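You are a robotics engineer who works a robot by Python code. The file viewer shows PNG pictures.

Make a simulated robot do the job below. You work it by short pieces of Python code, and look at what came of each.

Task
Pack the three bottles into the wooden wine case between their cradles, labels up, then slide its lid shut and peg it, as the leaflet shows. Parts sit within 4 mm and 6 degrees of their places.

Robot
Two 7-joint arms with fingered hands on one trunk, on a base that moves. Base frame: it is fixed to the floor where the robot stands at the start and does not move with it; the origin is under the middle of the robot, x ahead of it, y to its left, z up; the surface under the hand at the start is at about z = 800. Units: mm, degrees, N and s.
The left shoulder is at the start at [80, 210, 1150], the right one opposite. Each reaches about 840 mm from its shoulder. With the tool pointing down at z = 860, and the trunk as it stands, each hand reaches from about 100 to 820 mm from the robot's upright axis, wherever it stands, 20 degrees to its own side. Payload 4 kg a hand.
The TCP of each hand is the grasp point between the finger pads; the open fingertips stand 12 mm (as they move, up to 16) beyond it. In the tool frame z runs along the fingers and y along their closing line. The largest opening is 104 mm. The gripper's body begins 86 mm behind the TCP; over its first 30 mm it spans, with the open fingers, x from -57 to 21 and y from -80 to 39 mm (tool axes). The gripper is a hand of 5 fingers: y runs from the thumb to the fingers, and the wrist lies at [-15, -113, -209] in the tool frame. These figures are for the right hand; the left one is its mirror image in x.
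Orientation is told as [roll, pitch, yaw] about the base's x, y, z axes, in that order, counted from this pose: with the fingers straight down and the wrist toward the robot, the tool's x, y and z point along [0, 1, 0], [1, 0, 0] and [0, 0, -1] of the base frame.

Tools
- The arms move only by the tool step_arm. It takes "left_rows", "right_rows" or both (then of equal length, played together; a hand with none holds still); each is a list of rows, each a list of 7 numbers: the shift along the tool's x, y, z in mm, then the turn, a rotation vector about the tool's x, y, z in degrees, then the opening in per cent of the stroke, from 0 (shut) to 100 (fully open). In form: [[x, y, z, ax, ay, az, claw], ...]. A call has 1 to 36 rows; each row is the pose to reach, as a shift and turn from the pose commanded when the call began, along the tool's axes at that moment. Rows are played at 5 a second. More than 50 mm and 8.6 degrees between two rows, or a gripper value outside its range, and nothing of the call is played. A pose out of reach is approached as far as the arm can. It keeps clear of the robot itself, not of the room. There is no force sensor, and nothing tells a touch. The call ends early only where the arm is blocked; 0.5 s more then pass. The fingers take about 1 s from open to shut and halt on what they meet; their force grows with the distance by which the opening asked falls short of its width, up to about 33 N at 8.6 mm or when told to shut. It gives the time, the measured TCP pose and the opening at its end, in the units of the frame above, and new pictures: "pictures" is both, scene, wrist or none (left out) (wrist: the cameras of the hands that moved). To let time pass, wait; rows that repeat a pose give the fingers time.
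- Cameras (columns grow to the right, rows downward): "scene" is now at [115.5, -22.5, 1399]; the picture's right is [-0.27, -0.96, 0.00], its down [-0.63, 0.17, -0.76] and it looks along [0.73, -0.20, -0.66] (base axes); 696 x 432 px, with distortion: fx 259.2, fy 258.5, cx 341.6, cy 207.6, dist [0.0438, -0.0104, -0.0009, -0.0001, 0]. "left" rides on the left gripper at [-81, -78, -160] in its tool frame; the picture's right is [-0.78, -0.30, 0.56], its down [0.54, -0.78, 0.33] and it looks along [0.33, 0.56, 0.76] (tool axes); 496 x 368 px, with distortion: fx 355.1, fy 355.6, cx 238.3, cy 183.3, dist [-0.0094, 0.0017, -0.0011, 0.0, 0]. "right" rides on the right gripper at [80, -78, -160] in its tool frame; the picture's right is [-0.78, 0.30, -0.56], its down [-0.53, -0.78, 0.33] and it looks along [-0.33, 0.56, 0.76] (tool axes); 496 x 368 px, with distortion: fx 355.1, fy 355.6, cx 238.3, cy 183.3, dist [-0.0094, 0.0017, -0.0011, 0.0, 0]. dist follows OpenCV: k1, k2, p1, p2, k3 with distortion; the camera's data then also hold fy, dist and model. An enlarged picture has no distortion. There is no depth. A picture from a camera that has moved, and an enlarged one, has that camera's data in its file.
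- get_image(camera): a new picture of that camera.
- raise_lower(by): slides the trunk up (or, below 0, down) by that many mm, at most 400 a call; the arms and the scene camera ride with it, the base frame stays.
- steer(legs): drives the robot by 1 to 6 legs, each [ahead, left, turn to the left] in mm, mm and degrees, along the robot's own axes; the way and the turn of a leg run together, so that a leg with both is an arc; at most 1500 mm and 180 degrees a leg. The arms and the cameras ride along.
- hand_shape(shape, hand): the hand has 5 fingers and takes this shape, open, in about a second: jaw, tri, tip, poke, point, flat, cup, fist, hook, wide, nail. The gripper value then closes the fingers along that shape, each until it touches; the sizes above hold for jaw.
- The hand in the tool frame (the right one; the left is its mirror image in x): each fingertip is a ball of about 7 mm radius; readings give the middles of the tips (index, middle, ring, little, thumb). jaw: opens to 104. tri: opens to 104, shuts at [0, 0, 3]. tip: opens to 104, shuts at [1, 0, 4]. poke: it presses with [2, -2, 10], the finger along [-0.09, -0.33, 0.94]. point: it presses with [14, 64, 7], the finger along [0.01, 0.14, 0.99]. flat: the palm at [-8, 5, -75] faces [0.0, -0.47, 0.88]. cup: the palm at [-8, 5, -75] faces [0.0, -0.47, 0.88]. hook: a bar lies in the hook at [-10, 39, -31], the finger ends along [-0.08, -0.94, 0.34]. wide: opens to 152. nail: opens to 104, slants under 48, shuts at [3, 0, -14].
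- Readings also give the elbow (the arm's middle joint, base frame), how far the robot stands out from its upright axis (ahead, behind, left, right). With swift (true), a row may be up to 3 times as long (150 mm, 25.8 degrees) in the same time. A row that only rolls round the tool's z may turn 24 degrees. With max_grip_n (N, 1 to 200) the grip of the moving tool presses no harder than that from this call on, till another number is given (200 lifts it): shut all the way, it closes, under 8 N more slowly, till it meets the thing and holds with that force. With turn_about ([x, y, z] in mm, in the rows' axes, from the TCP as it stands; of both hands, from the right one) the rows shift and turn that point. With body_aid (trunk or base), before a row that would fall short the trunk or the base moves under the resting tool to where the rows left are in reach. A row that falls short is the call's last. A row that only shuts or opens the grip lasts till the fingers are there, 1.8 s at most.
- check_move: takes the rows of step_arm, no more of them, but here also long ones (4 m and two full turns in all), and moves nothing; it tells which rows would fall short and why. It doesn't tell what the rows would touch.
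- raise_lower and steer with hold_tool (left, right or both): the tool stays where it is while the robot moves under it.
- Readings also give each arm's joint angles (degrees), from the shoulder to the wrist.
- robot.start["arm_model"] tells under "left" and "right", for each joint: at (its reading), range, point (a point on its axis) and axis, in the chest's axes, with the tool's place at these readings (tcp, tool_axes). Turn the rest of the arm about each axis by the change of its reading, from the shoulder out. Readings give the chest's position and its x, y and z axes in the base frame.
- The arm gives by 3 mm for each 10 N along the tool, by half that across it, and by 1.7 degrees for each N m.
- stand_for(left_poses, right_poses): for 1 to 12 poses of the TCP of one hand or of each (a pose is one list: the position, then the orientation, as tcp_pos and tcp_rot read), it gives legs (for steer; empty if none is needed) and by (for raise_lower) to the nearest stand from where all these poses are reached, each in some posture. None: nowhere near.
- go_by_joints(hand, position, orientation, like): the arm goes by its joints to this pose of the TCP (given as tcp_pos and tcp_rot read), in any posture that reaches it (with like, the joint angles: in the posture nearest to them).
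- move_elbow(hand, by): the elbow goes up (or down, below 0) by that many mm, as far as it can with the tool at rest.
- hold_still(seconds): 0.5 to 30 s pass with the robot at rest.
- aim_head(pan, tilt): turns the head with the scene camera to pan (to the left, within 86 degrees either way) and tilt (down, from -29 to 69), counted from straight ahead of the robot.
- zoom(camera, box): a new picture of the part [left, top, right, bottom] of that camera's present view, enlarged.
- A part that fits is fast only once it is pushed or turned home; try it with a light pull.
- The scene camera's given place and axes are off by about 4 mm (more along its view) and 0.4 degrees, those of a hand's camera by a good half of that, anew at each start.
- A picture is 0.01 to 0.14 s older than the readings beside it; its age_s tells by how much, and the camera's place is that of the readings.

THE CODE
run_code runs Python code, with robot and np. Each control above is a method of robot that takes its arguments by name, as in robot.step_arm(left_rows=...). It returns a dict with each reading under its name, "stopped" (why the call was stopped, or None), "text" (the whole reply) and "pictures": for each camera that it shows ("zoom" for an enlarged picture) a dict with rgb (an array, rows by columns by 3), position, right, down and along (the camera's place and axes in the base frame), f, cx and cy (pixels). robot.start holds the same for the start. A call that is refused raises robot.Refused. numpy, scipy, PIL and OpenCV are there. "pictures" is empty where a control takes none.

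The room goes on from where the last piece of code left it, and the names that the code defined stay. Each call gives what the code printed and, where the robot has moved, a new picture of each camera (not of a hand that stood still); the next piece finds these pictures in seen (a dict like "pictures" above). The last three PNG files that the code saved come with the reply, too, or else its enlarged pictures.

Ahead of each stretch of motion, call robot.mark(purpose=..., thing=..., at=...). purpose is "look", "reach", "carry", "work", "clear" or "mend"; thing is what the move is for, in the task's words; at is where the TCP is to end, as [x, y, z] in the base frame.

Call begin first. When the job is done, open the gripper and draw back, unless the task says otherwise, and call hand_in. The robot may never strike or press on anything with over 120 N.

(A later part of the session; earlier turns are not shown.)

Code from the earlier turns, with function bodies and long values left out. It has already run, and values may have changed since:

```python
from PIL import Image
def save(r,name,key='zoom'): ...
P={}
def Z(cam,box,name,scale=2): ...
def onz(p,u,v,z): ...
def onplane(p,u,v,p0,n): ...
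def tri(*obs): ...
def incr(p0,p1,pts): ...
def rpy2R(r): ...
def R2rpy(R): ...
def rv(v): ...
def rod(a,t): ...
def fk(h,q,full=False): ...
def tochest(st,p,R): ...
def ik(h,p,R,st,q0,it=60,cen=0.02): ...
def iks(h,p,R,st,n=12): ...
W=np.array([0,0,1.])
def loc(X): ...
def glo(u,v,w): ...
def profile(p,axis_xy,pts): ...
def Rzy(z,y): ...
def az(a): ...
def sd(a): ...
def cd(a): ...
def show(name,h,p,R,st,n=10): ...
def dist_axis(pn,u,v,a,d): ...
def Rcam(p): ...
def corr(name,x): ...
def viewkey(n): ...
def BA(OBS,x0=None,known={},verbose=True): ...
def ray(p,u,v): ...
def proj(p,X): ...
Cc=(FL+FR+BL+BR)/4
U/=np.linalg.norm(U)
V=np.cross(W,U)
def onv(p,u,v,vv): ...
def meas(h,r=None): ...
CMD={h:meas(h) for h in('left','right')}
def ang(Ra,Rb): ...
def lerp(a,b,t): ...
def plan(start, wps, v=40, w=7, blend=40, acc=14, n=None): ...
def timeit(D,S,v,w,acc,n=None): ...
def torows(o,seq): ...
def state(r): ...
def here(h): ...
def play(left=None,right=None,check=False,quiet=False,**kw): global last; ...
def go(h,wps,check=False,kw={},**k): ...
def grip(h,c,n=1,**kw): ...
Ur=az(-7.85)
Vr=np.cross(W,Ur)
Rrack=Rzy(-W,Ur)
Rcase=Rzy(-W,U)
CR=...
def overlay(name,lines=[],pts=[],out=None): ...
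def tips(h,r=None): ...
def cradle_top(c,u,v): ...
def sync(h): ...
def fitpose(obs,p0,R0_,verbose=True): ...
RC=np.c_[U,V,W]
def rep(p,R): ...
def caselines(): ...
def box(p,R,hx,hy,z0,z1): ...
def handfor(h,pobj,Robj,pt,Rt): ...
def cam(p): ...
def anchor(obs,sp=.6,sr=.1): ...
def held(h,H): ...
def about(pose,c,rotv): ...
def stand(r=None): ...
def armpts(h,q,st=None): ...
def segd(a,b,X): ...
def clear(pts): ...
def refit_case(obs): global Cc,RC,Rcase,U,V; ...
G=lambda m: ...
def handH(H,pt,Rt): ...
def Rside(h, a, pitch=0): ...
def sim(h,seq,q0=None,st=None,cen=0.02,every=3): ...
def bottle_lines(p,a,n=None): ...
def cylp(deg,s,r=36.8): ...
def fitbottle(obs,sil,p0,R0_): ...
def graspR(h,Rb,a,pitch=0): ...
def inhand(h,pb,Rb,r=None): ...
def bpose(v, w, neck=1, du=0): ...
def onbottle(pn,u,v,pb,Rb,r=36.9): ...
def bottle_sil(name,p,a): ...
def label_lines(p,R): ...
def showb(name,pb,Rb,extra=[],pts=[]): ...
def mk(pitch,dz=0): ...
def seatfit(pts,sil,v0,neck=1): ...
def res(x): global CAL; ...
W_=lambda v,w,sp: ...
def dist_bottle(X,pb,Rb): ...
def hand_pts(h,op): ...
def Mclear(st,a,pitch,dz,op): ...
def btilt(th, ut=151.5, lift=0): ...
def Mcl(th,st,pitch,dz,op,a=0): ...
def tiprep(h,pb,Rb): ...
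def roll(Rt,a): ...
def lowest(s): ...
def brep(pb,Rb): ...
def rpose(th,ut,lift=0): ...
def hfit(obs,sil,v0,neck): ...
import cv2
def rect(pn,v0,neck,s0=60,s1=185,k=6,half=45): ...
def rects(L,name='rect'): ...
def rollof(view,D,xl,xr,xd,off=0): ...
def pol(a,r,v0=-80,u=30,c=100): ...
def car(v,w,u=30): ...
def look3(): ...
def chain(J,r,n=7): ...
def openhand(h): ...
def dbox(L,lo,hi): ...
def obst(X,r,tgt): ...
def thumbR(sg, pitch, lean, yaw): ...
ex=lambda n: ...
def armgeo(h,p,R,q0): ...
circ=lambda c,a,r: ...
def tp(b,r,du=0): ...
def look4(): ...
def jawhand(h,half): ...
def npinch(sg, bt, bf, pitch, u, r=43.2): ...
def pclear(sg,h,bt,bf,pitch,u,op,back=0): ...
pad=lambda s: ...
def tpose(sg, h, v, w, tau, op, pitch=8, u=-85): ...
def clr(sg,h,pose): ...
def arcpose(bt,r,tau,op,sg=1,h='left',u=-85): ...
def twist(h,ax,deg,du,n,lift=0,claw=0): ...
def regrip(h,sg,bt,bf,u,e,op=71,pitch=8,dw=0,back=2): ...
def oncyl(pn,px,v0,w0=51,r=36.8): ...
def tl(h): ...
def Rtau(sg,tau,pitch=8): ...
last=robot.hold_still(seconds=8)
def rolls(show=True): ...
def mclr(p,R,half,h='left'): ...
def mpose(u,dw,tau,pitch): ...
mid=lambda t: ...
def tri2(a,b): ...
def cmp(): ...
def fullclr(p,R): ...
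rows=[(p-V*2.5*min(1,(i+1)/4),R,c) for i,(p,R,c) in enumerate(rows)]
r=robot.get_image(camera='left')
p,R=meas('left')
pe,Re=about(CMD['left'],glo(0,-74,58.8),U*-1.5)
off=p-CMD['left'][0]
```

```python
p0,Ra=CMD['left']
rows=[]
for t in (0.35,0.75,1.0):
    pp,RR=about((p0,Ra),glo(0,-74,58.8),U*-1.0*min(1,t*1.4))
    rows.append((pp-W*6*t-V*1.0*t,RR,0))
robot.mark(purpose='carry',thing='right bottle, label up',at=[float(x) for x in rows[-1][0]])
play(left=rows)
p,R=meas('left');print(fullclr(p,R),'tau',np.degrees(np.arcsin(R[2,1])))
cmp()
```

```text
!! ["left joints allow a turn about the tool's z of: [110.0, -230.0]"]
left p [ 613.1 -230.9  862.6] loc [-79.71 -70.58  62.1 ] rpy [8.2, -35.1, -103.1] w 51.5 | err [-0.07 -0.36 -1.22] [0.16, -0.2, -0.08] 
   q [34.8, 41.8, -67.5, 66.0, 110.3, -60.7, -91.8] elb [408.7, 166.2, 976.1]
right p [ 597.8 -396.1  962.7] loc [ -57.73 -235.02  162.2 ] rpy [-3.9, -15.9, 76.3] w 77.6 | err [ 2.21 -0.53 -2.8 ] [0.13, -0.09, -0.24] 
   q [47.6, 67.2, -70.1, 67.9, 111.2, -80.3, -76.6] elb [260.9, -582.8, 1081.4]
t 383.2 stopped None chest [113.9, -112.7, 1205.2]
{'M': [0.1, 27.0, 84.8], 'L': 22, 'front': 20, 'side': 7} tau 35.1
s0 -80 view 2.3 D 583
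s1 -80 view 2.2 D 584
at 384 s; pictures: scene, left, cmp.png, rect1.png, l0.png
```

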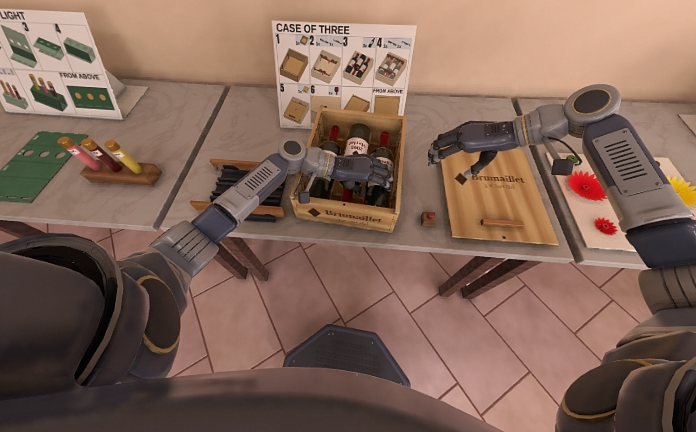

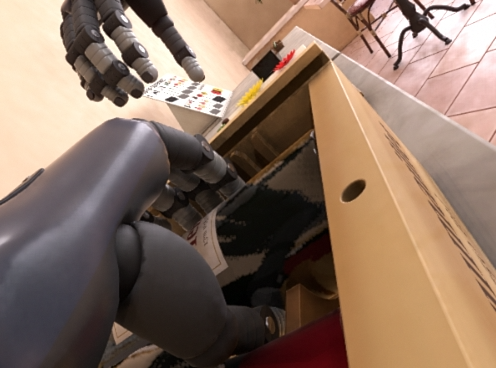

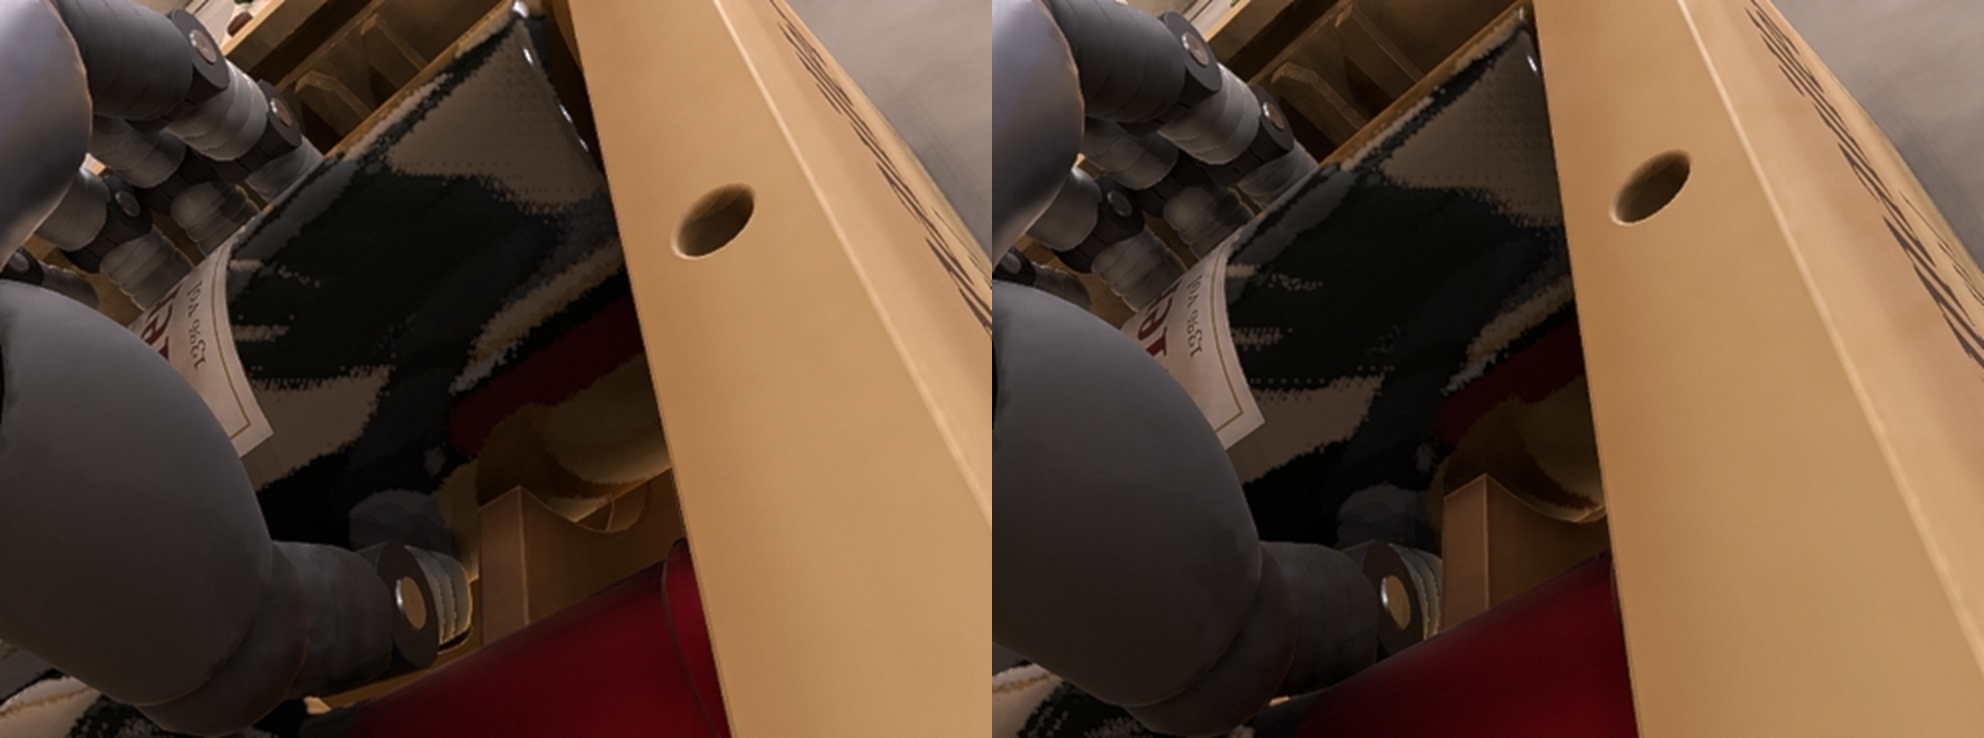

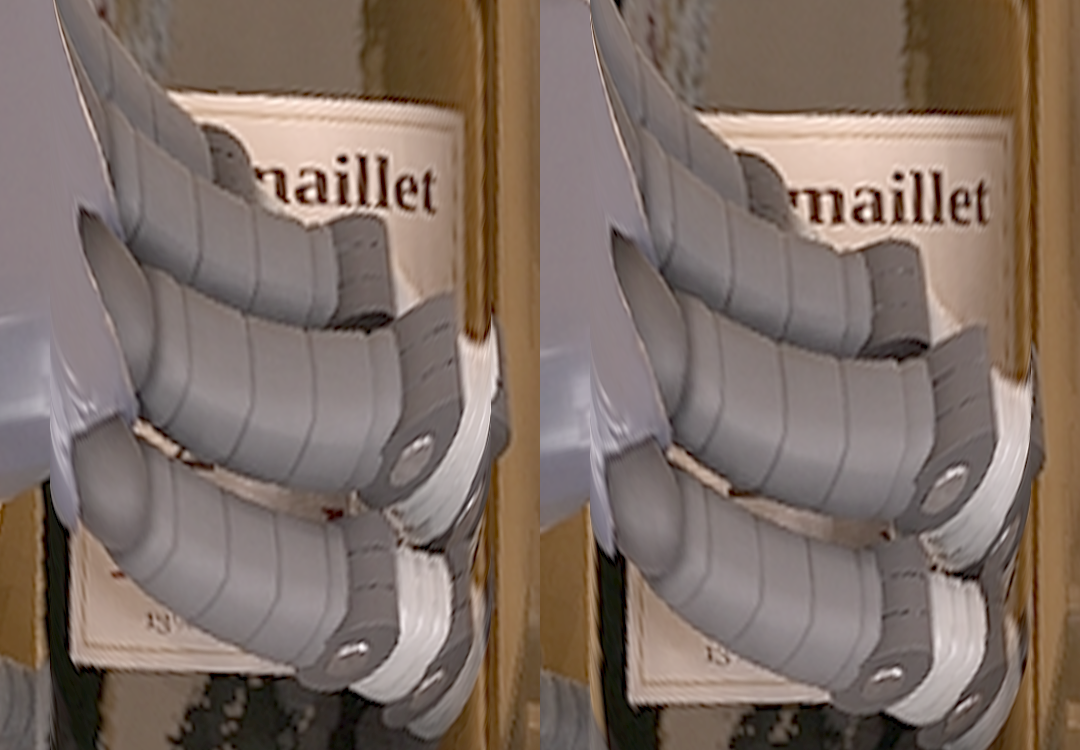

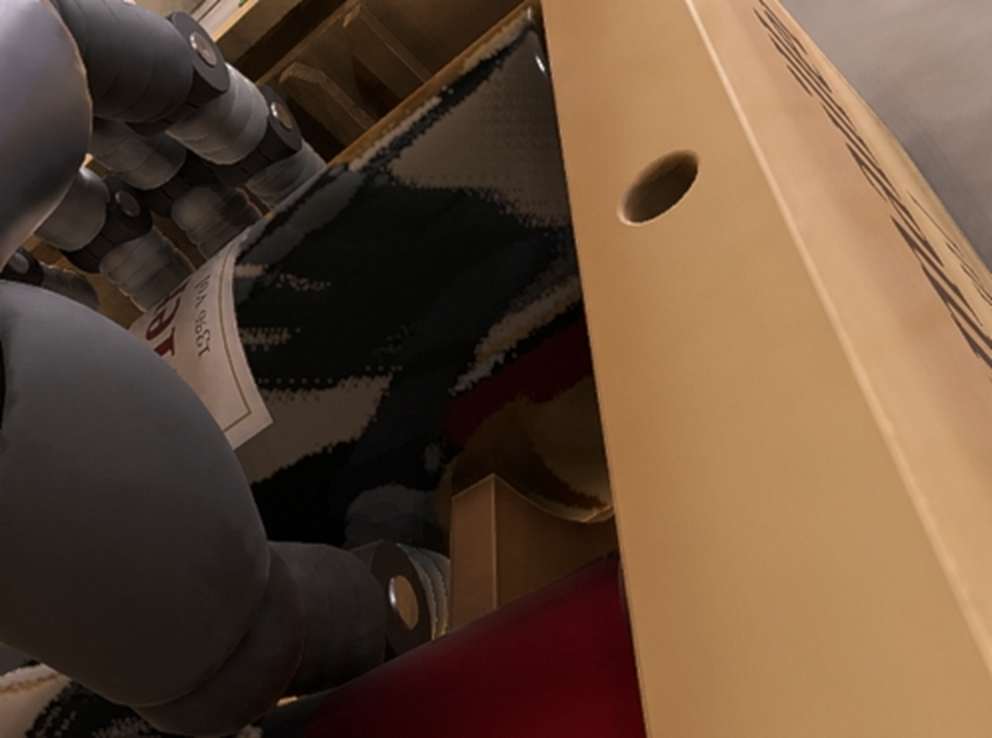

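```python
p0,Ra=CMD['left']
rows=[(p0,Ra,67)]*2
robot.mark(purpose='clear',thing='right bottle',at=[float(x) for x in p0+V*22+W*45])
play(left=rows)
cmp()
```

```text
!! ["left joints allow a turn about the tool's z of: [110.0, -230.0]"]
left p [ 611.5 -234.6  862.7] loc [-80.44 -74.54  62.2 ] rpy [8.0, -34.7, -103.0] w 71.5 | err [-1.67 -4.06 -1.12] [0.58, -0.13, -0.1] 
   q [34.5, 42.1, -67.6, 66.0, 110.1, -60.3, -91.2] elb [409.9, 164.7, 978.5]
right p [ 597.1 -396.1  962.6] loc [ -58.41 -235.18  162.1 ] rpy [-3.9, -15.9, 76.3] w 77.6 | err [ 1.51 -0.53 -2.9 ] [0.13, -0.09, -0.24] 
   q [47.4, 67.2, -70.1, 67.8, 111.2, -80.3, -76.6] elb [262.5, -579.1, 1080.3]
t 385.5 stopped None chest [111.3, -113.9, 1204.9]
s0 -80 view 2.2 D 584
s1 -80 view 2.1 D 584
at 386 s; pictures: scene, left, cmp.png, rect1.png, l0.png
```

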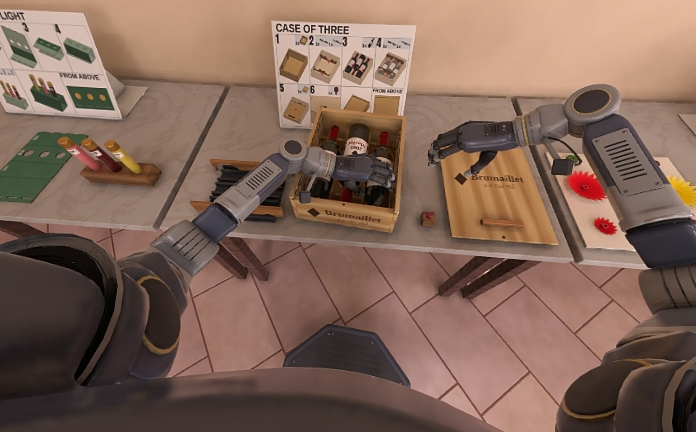

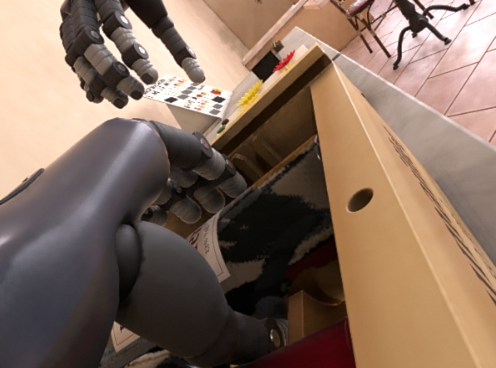

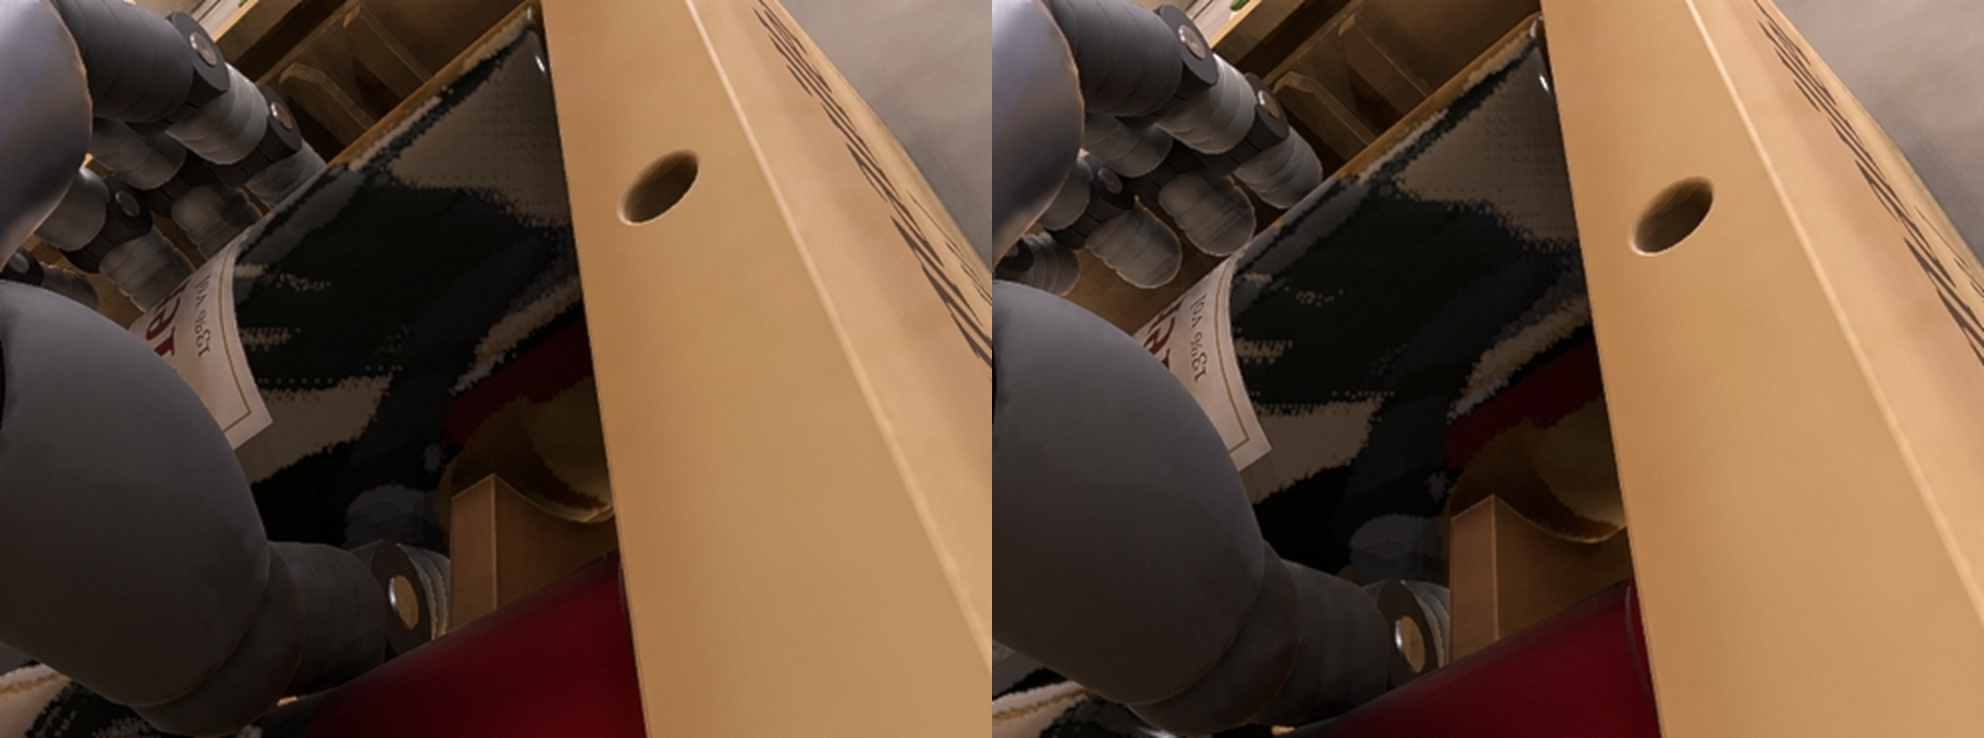

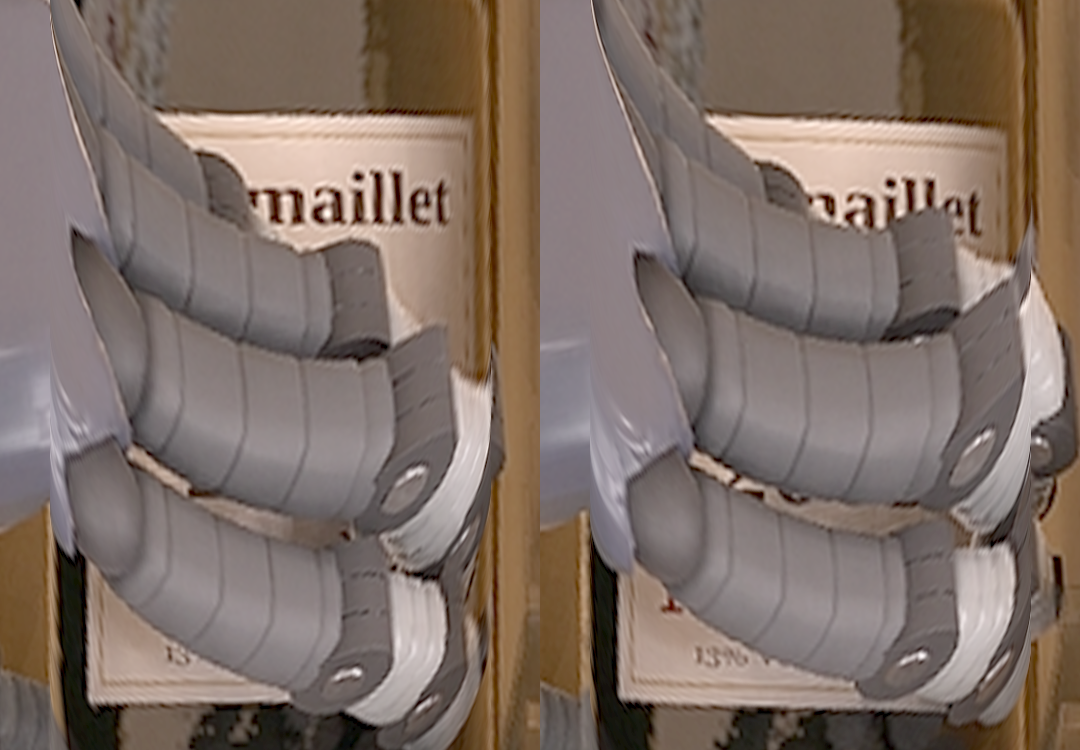

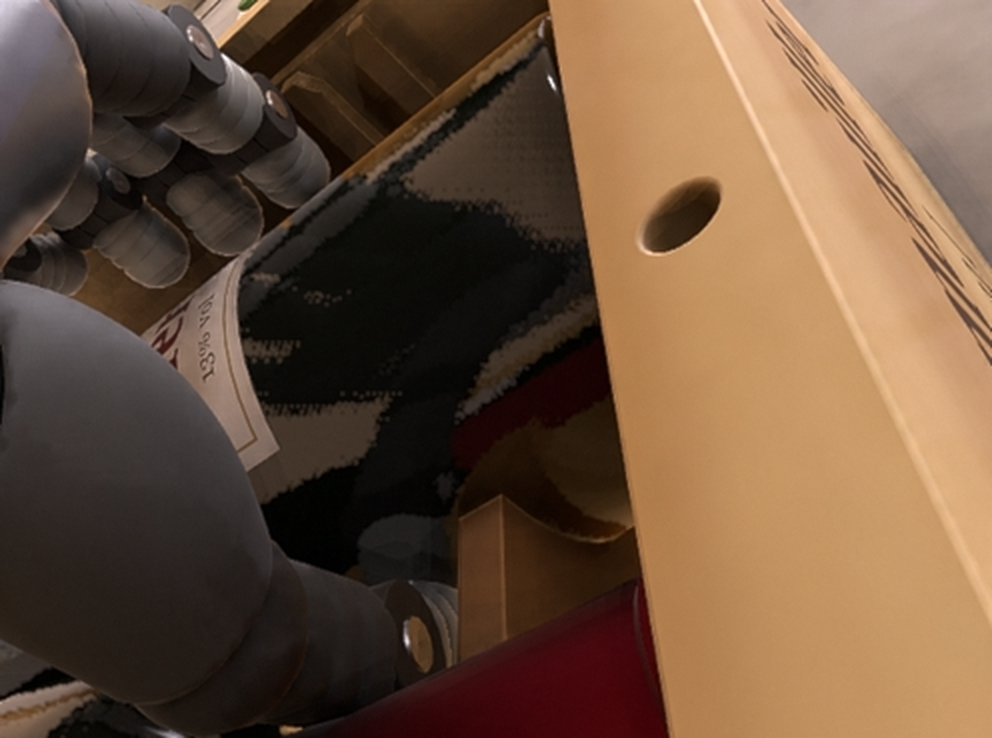

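```python
print(CR, Ur, Vr, Rrack, Rcase)
Z('scene',[185,140,305,230],'s2')
Z('scene',[270,20,420,130],'s3')
```

```text
{'A': array([592.5, 142.4, 850.8]), 'B': array([642.1, 135.5, 850.8]), 'C': array([691. , 128.6, 850.8]), 'D': array([740.4, 122. , 850.8])} [ 0.99 -0.14  0.  ] [ 0.14  0.99 -0.  ] [[ 0.14  0.99 -0.  ]
 [ 0.99 -0.14 -0.  ]
 [-0.    0.   -1.  ]] [[ 0.22  0.97 -0.  ]
 [ 0.97 -0.22 -0.  ]
 [-0.    0.   -1.  ]]
at 386 s; pictures: s2.png, s3.png
```

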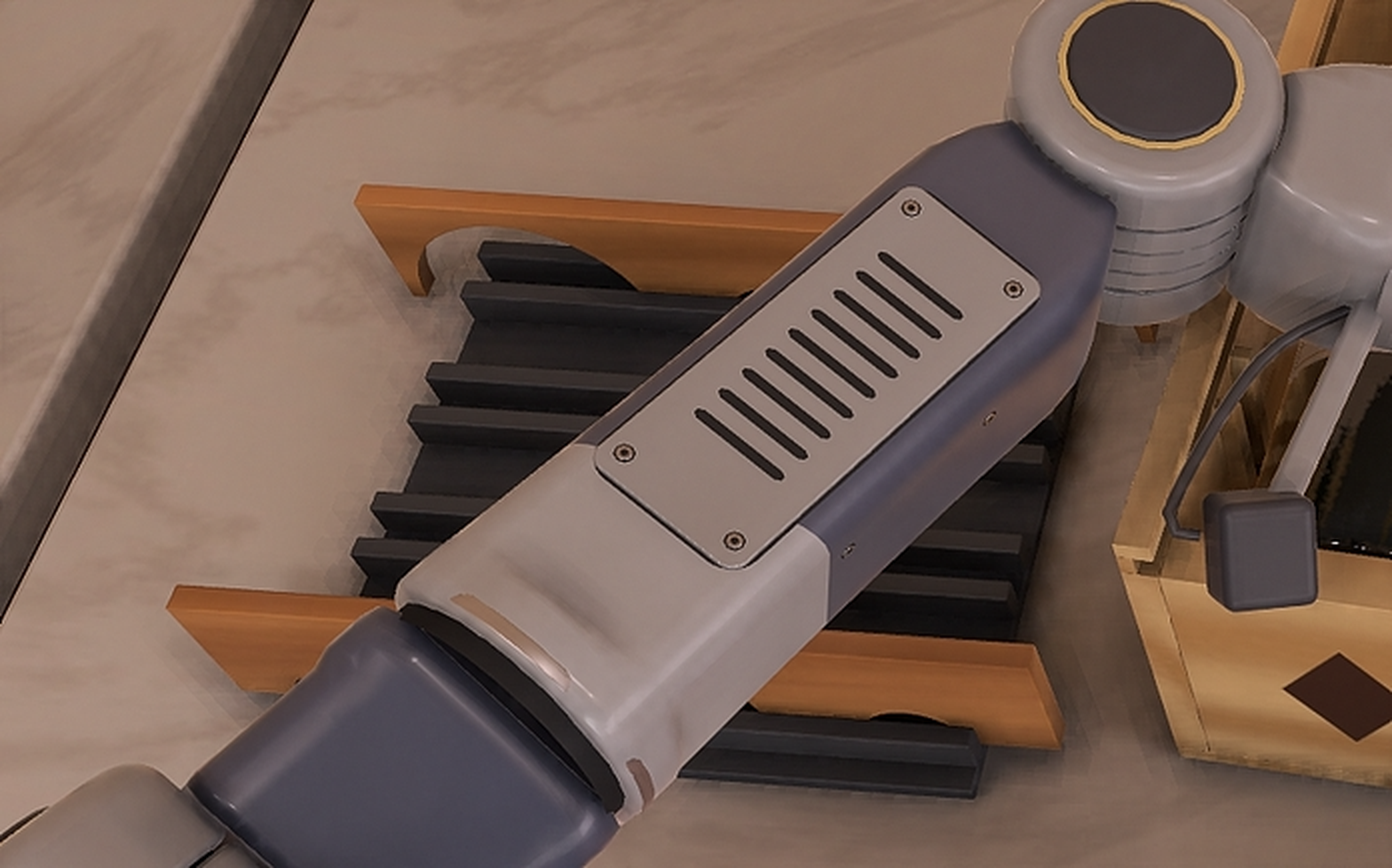

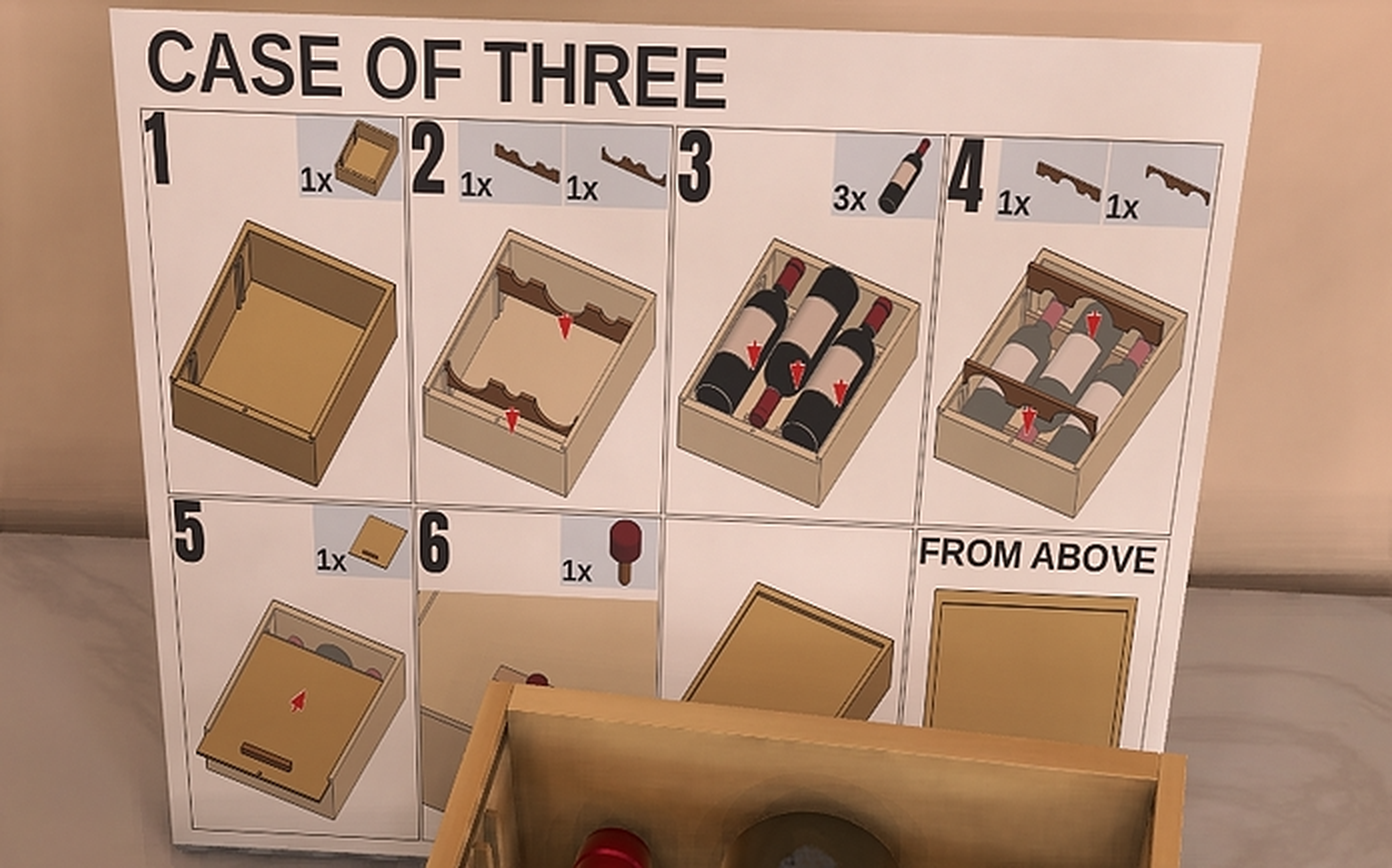

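```python
p0,Ra=CMD['left']
gA=CR['A']+Vr*43
w1=[(p0+V*1.5+W*4,Ra,67,8),(p0+V*22+W*45,Ra,67,20),(p0+V*50+W*105,lerp((p0,Ra,0),(p0,Rrack,0),0.12)[1],60),(gA+W*105-Vr*110,lerp((p0,Ra,0),(p0,Rrack,0),0.75)[1],35),(gA+W*45,Rrack,27)]
seq=plan(here('left'),w1,v=40,w=7.5,blend=40)
print(len(seq));sim('left',seq)
play(left=seq,check=True)
for p,R,c in seq[:12]:
    X,r,idx=jawhand('left',c*.52+7);X=X@R.T+p;o=obst(X,r,None);print(np.round(loc(p)),{k:round(v,1) for k,v in o.items()})
```

```text
18
0 [ 34.  41. -64.  66. 108. -63. -90.] e0 elb [404. 160. 973.] clr 69
3 [ 41.  42. -59.  80.  99. -66. -72.] e0 elb [396. 178. 975.] clr 144
6 [ 59.  37. -63. 100.  81. -67. -44.] e0 elb [341. 212. 961.] clr 206
9 [ 75.  31. -63. 112.  66. -77. -28.] e0 elb [286. 212. 943.] clr 258
12 [ 82.  26. -56. 119.  52. -89. -19.] e0 elb [261. 192. 930.] clr 298
15 [ 79.  20. -44. 114.  34. -91. -20.] e0 elb [258. 162. 919.] clr 296
17 [ 74.  19. -37. 111.  28. -91. -20.] e0 elb [263. 151. 916.] clr 292
18 rows; every row is in reach
left fingertips at the last pose, as now bent (base frame): [[640.0, 173.0, 891.0], [642.0, 190.0, 892.0], [645.0, 206.0, 896.0], [648.0, 220.0, 909.0], [556.0, 190.0, 892.0]]
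[-80. -67.  72.] {'R': np.float64(2.6), 'M': np.float64(-1.6), 'L': np.float64(29.9), 'crad': np.float64(10.3), 'front': np.float64(28.7), 'side': np.float64(12.4), 'floor': np.float64(30.1)}
[-80. -58.  88.] {'R': np.float64(11.6), 'M': np.float64(0.8), 'L': np.float64(44.7), 'crad': np.float64(15.1), 'front': np.float64(45.0), 'side': np.float64(20.7), 'floor': np.float64(46.7)}
[-80. -48. 110.] {'R': np.float64(28.8), 'M': np.float64(8.1), 'L': np.float64(50.2), 'crad': np.float64(29.7), 'front': np.float64(60.8), 'side': np.float64(36.2), 'floor': np.float64(68.6)}
[-80. -33. 142.] {'R': np.float64(59.0), 'M': np.float64(34.0), 'L': np.float64(60.7), 'crad': np.float64(59.4), 'front': np.float64(66.6), 'side': np.float64(66.7), 'floor': np.float64(101.9)}
[-84. -11. 164.] {'R': np.float64(90.0), 'M': np.float64(61.0), 'L': np.float64(66.0), 'crad': np.float64(82.4), 'front': np.float64(69.8), 'side': np.float64(94.3), 'floor': np.float64(126.6)}
[-94.  16. 166.] {'R': np.float64(100.6), 'M': np.float64(78.3), 'L': np.float64(58.0), 'crad': np.float64(86.3), 'front': np.float64(61.8), 'side': np.float64(76.6), 'floor': np.float64(130.8)}
[-106.   44.  165.] {'R': np.float64(113.1), 'M': np.float64(88.9), 'L': np.float64(52.3), 'crad': np.float64(87.7), 'front': np.float64(52.7), 'side': np.float64(57.1), 'floor': np.float64(131.3)}
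[-117.   72.  163.] {'R': np.float64(130.3), 'M': np.float64(96.9), 'L': np.float64(53.3), 'crad': np.float64(91.1), 'front': np.float64(46.4), 'side': np.float64(38.8), 'floor': np.float64(131.8)}
[-128.  100.  162.] {'R': np.float64(151.1), 'M': np.float64(112.4), 'L': np.float64(60.8), 'crad': np.float64(96.1), 'front': np.float64(43.4), 'side': np.float64(30.1), 'floor': np.float64(132.2)}
[-140.  128.  160.] {'R': np.float64(174.6), 'M': np.float64(130.8), 'L': np.float64(74.1), 'crad': np.float64(104.5), 'front': np.float64(44.9), 'side': np.float64(32.5), 'floor': np.float64(132.6)}
[-151.  157.  159.] {'R': np.float64(199.9), 'M': np.float64(153.2), 'L': np.float64(81.9), 'crad': np.float64(106.3), 'front': np.float64(56.2), 'side': np.float64(46.2), 'floor': np.float64(132.9)}
[-162.  185.  157.] {'R': np.float64(226.6), 'M': np.float64(178.1), 'L': np.float64(96.0), 'crad': np.float64(113.7), 'front': np.float64(65.9), 'side': np.float64(53.4), 'floor': np.float64(133.1)}
at 386 s; pictures: scene
```

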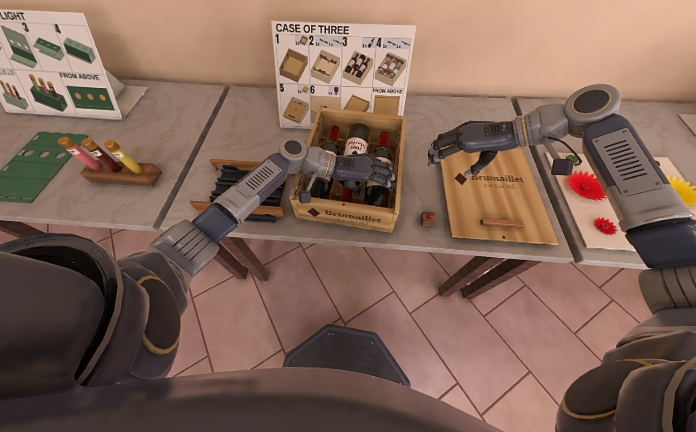

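```python
tl('left');print(last['left_fingertips'])
p,R=meas('left')
def thumbcl(p,R,c):
    X,r,idx=jawhand('left',c*.52+7);X=X@R.T+p
    dM=dist_bottle(X,*bpose(0,51,-1))-r;dR=dist_bottle(X,*bpose(-80,51,1))-r
    L=(X-Cc)@RC;dw=dbox(L,(-170,-133,0),(170,-122.8,110.2))-r
    return round(dM[idx==0].min(),1),round(dR[idx==0].min(),1),round(dR[(idx>0)&(idx<5)].min(),1),round(dw.min(),1)
for dv,dw,c in[(0,0,67),(0,0,62),(0,3,64),(1,5,64),(2,8,64),(4,12,64),(6,16,64),(8,20,64),(12,28,64),(16,36,64),(0,4,67),(1,8,67),(3,12,67),(6,18,67),(10,26,67)]:
    print(dv,dw,c,'thumb-M, thumb-R, fing-R, wall',thumbcl(p+V*dv+W*dw,R,c))
```

```text
[ -86.6 -111.8   82.3] r 44.6 ang from inner 135.5
[ -69.4 -110.6   84.4] r 45.3 ang from inner 132.5
[ -52.8 -107.8   89.8] r 47.7 ang from inner 125.6
[ -40.6 -100.2  102.2] r 55.0 ang from inner 111.5
[-80.  -41.1  35.7] r 41.8 ang from inner -21.5
[[-6.7, 42.1, 3.8], [10.7, 42.3, 3.8], [28.0, 43.0, 0.1], [42.1, 43.8, -12.6], [0.0, -42.6, 2.8]]
0 0 67 thumb-M, thumb-R, fing-R, wall (np.float64(0.4), np.float64(-2.8), np.float64(0.6), np.float64(4.2))
0 0 62 thumb-M, thumb-R, fing-R, wall (np.float64(1.3), np.float64(-5.3), np.float64(-2.0), np.float64(6.3))
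0 3 64 thumb-M, thumb-R, fing-R, wall (np.float64(2.5), np.float64(-5.2), np.float64(1.2), np.float64(5.4))
1 5 64 thumb-M, thumb-R, fing-R, wall (np.float64(2.7), np.float64(-4.8), np.float64(2.1), np.float64(6.4))
2 8 64 thumb-M, thumb-R, fing-R, wall (np.float64(3.4), np.float64(-4.4), np.float64(3.9), np.float64(7.4))
4 12 64 thumb-M, thumb-R, fing-R, wall (np.float64(3.6), np.float64(-2.8), np.float64(6.1), np.float64(9.4))
6 16 64 thumb-M, thumb-R, fing-R, wall (np.float64(3.8), np.float64(-0.8), np.float64(8.6), np.float64(11.4))
8 20 64 thumb-M, thumb-R, fing-R, wall (np.float64(4.3), np.float64(1.6), np.float64(11.3), np.float64(13.4))
12 28 64 thumb-M, thumb-R, fing-R, wall (np.float64(5.7), np.float64(7.2), np.float64(17.4), np.float64(17.4))
16 36 64 thumb-M, thumb-R, fing-R, wall (np.float64(7.0), np.float64(13.6), np.float64(24.2), np.float64(22.4))
0 4 67 thumb-M, thumb-R, fing-R, wall (np.float64(2.3), np.float64(-4.0), np.float64(3.5), np.float64(4.2))
1 8 67 thumb-M, thumb-R, fing-R, wall (np.float64(3.4), np.float64(-3.9), np.float64(5.9), np.float64(5.2))
3 12 67 thumb-M, thumb-R, fing-R, wall (np.float64(3.6), np.float64(-2.4), np.float64(8.1), np.float64(7.2))
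6 18 67 thumb-M, thumb-R, fing-R, wall (np.float64(3.9), np.float64(0.6), np.float64(11.7), np.float64(10.2))
10 26 67 thumb-M, thumb-R, fing-R, wall (np.float64(5.0), np.float64(5.8), np.float64(17.5), np.float64(14.2))
at 386 s; pictures: none, as the robot has not moved
```

```python
p0,Ra=CMD['left']
rows=[(p0-V*1.5+W*4.5-U*1,Ra,67),(p0+V*2+W*13.5-U*3,Ra,67),(p0+V*8+W*27-U*4,Ra,67)]
st=rows[-1]
w1=[(p0+V*16+W*46-U*4,Ra,67,25),(p0+V*50+W*105,lerp((p0,Ra,0),(p0,Rrack,0),0.12)[1],60),(gA+W*105-Vr*110,lerp((p0,Ra,0),(p0,Rrack,0),0.75)[1],35),(gA+W*45,Rrack,27)]
seq=rows+plan(st,w1,v=40,w=7.5,blend=40)
robot.mark(purpose='clear',thing='right bottle',at=[float(x) for x in p0+V*50+W*105])
play(left=seq[:7],quiet=True) if False else None
robot.mark(purpose='reach',thing='upper cradle for the far end',at=[float(x) for x in gA+W*45])
play(left=seq)
rolls()
```

```text
!! ["left joints allow a turn about the tool's z of: [190.0, -70.0]"]
left p [599.3 182.8 895.8] loc [-185.55  329.59   95.3 ] rpy [0.3, 0.0, -8.1] w 29.4 | err [ 0.93 -2.2   0.  ] [0.3, -0.04, -0.25] 
   q [102.1, 50.1, -87.0, 111.9, 47.5, -69.4, 8.1] elb [220.1, 306.3, 1009.9]
right p [ 598.  -394.6  962.2] loc [ -57.87 -233.52  161.7 ] rpy [-3.9, -15.8, 76.3] w 77.6 | err [ 2.41  0.97 -3.3 ] [0.04, -0.06, -0.24] 
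   q [47.3, 67.3, -70.1, 67.6, 111.3, -80.3, -76.7] elb [260.6, -577.7, 1083.8]
t 390.5 stopped None chest [112.1, -110.6, 1204.5]
t 390.5 L,M,R (roll,y,area) [(7.5, 325.4, 8607), (-7.1, 326.8, 9273), (-3.5, 334.3, 9220)]
at 391 s; pictures: scene, left, rect1.png
```

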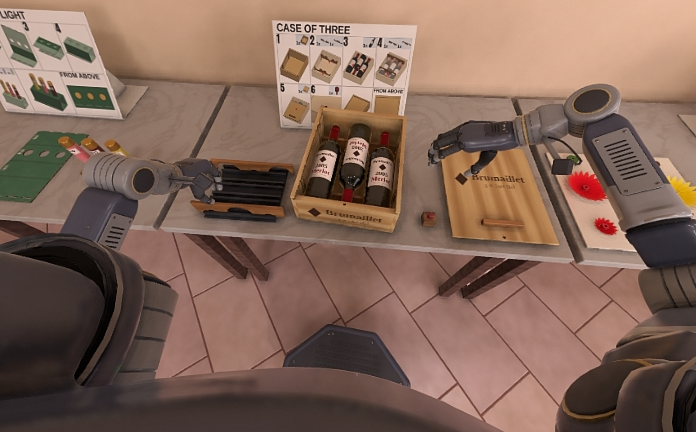

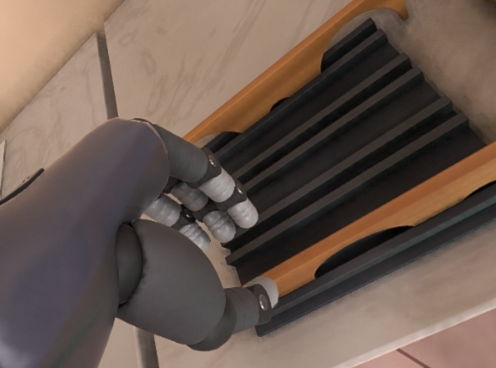

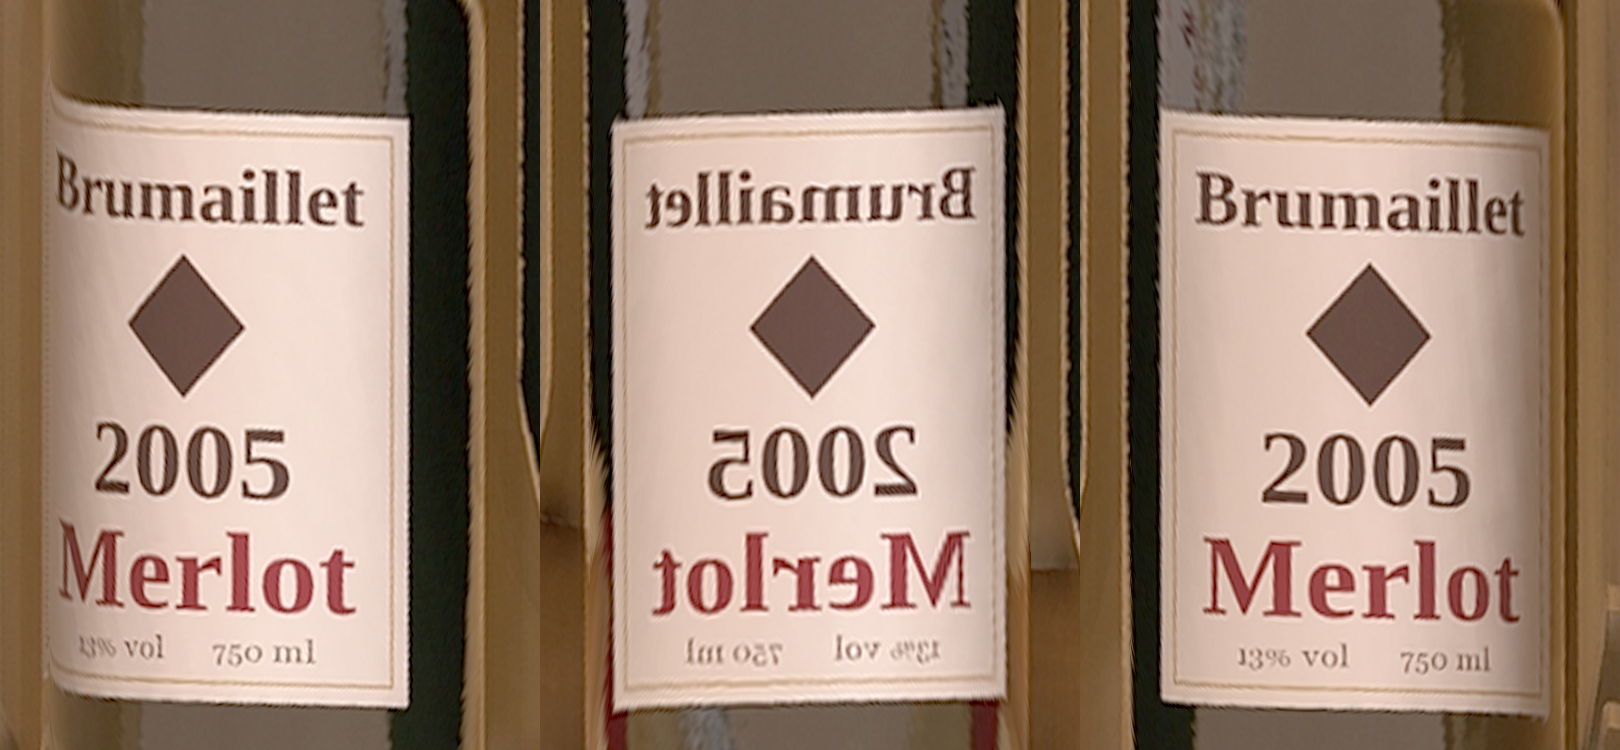

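```python
for i in range(3): rolls()
Z('scene',[290,110,430,230],'s1');overlay('s1',caselines(),[glo(-162.6,0,97.3)])
```

```text
t 390.5 L,M,R (roll,y,area) [(7.5, 325.4, 8605), (-7.1, 326.8, 9271), (-3.5, 334.3, 9219)]
t 390.5 L,M,R (roll,y,area) [(7.5, 325.4, 8601), (-7.1, 326.8, 9270), (-3.5, 334.3, 9220)]
t 390.5 L,M,R (roll,y,area) [(7.5, 325.4, 8604), (-7.1, 326.8, 9273), (-3.5, 334.3, 9216)]
at 391 s; pictures: rect1.png, s1.png
```

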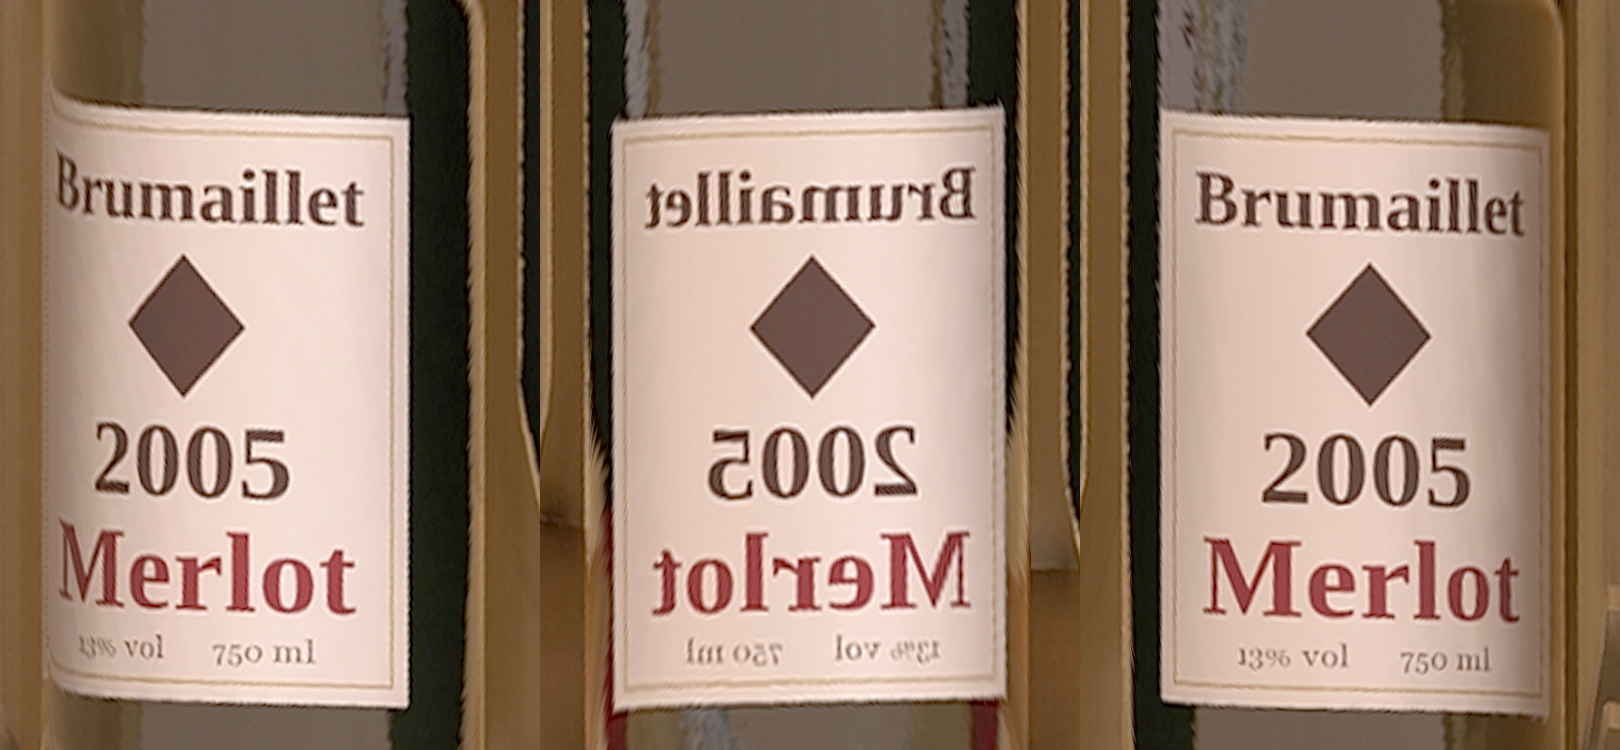

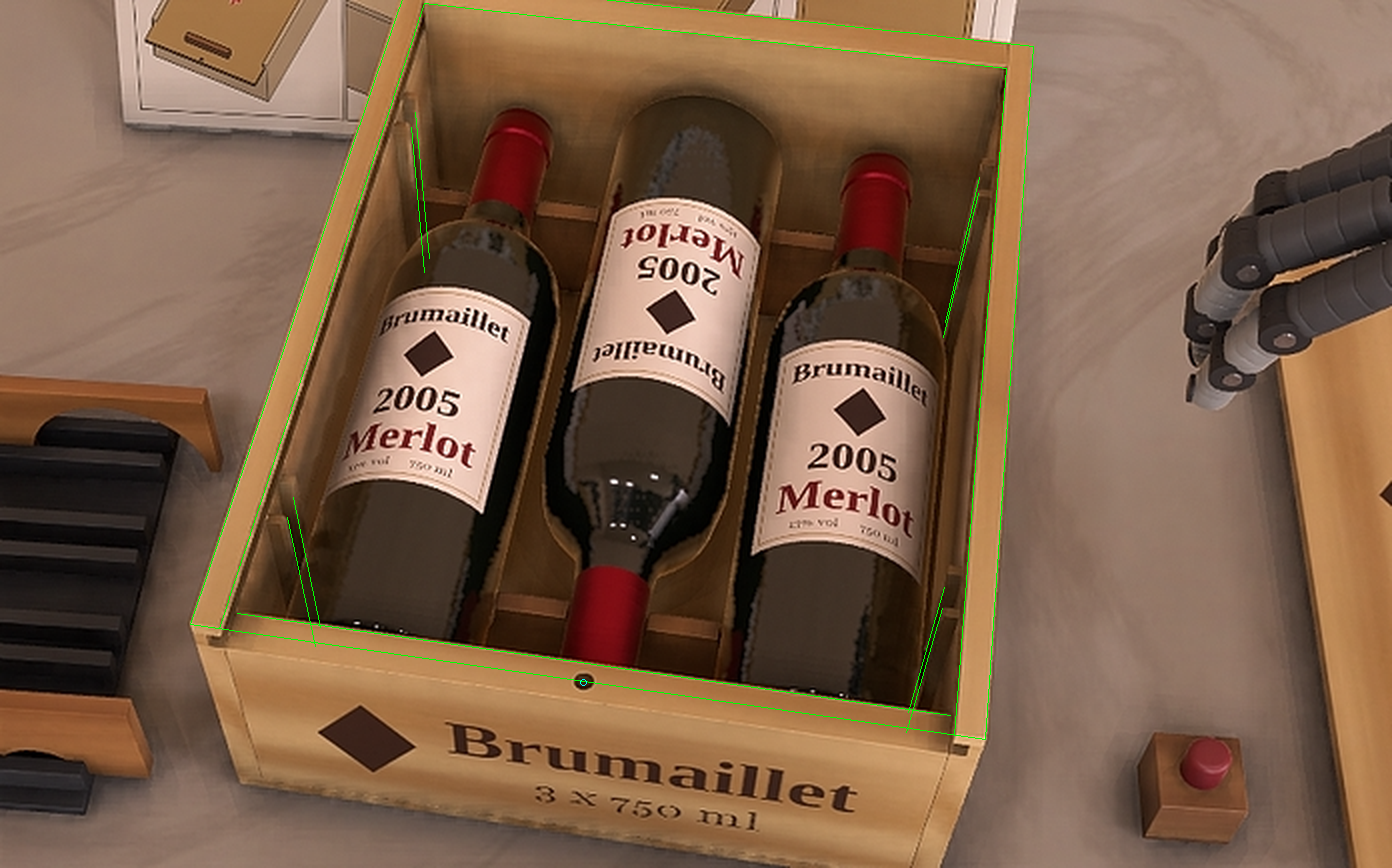

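```python
def unwrap(pn,v0,neck,phi,dv=0,ds=0,yaw=0,th=np.arange(-70,70.01,.25),ss=np.arange(60,185,.25),w=51,r=36.8):
    # own sense: th>0 toward neck*V ; phi in case sense (+ toward +V)
    a=np.radians(phi+neck*th)[None,:];s=ss[:,None]
    u=neck*(-149.2+s+ds);v=v0+dv+np.radians(yaw)*(s-130)*neck+r*np.sin(a);ww=w+r*np.cos(a)+0*s
    X=Cc+(u+0*a)[...,None]*U+v[...,None]*V+ww[...,None]*W
    uv=proj(pn,X.reshape(-1,3)).reshape(X.shape[0],X.shape[1],2);sc=P[pn]['s']
    return cv2.remap(P[pn]['rgb'].astype('f'),((uv[...,0]+.5)/sc-.5).astype('f'),((uv[...,1]+.5)/sc-.5).astype('f'),cv2.INTER_CUBIC)
ims=[unwrap(pn,v0,nk,ph,dv=0.8)[::-1,::-1] for pn,v0,nk,ph in(('s2',80,1,7.5),('s3',0,-1,-7.1),('s4',-80,1,-3.5))]
im=np.vstack([np.hstack(ims)]).clip(0,255);im=(255*(im/255)**.6).astype('uint8');im[:,280::561]=(0,255,0);Image.fromarray(im).save('unw.png')
```

```text
at 391 s; pictures: unw.png
```

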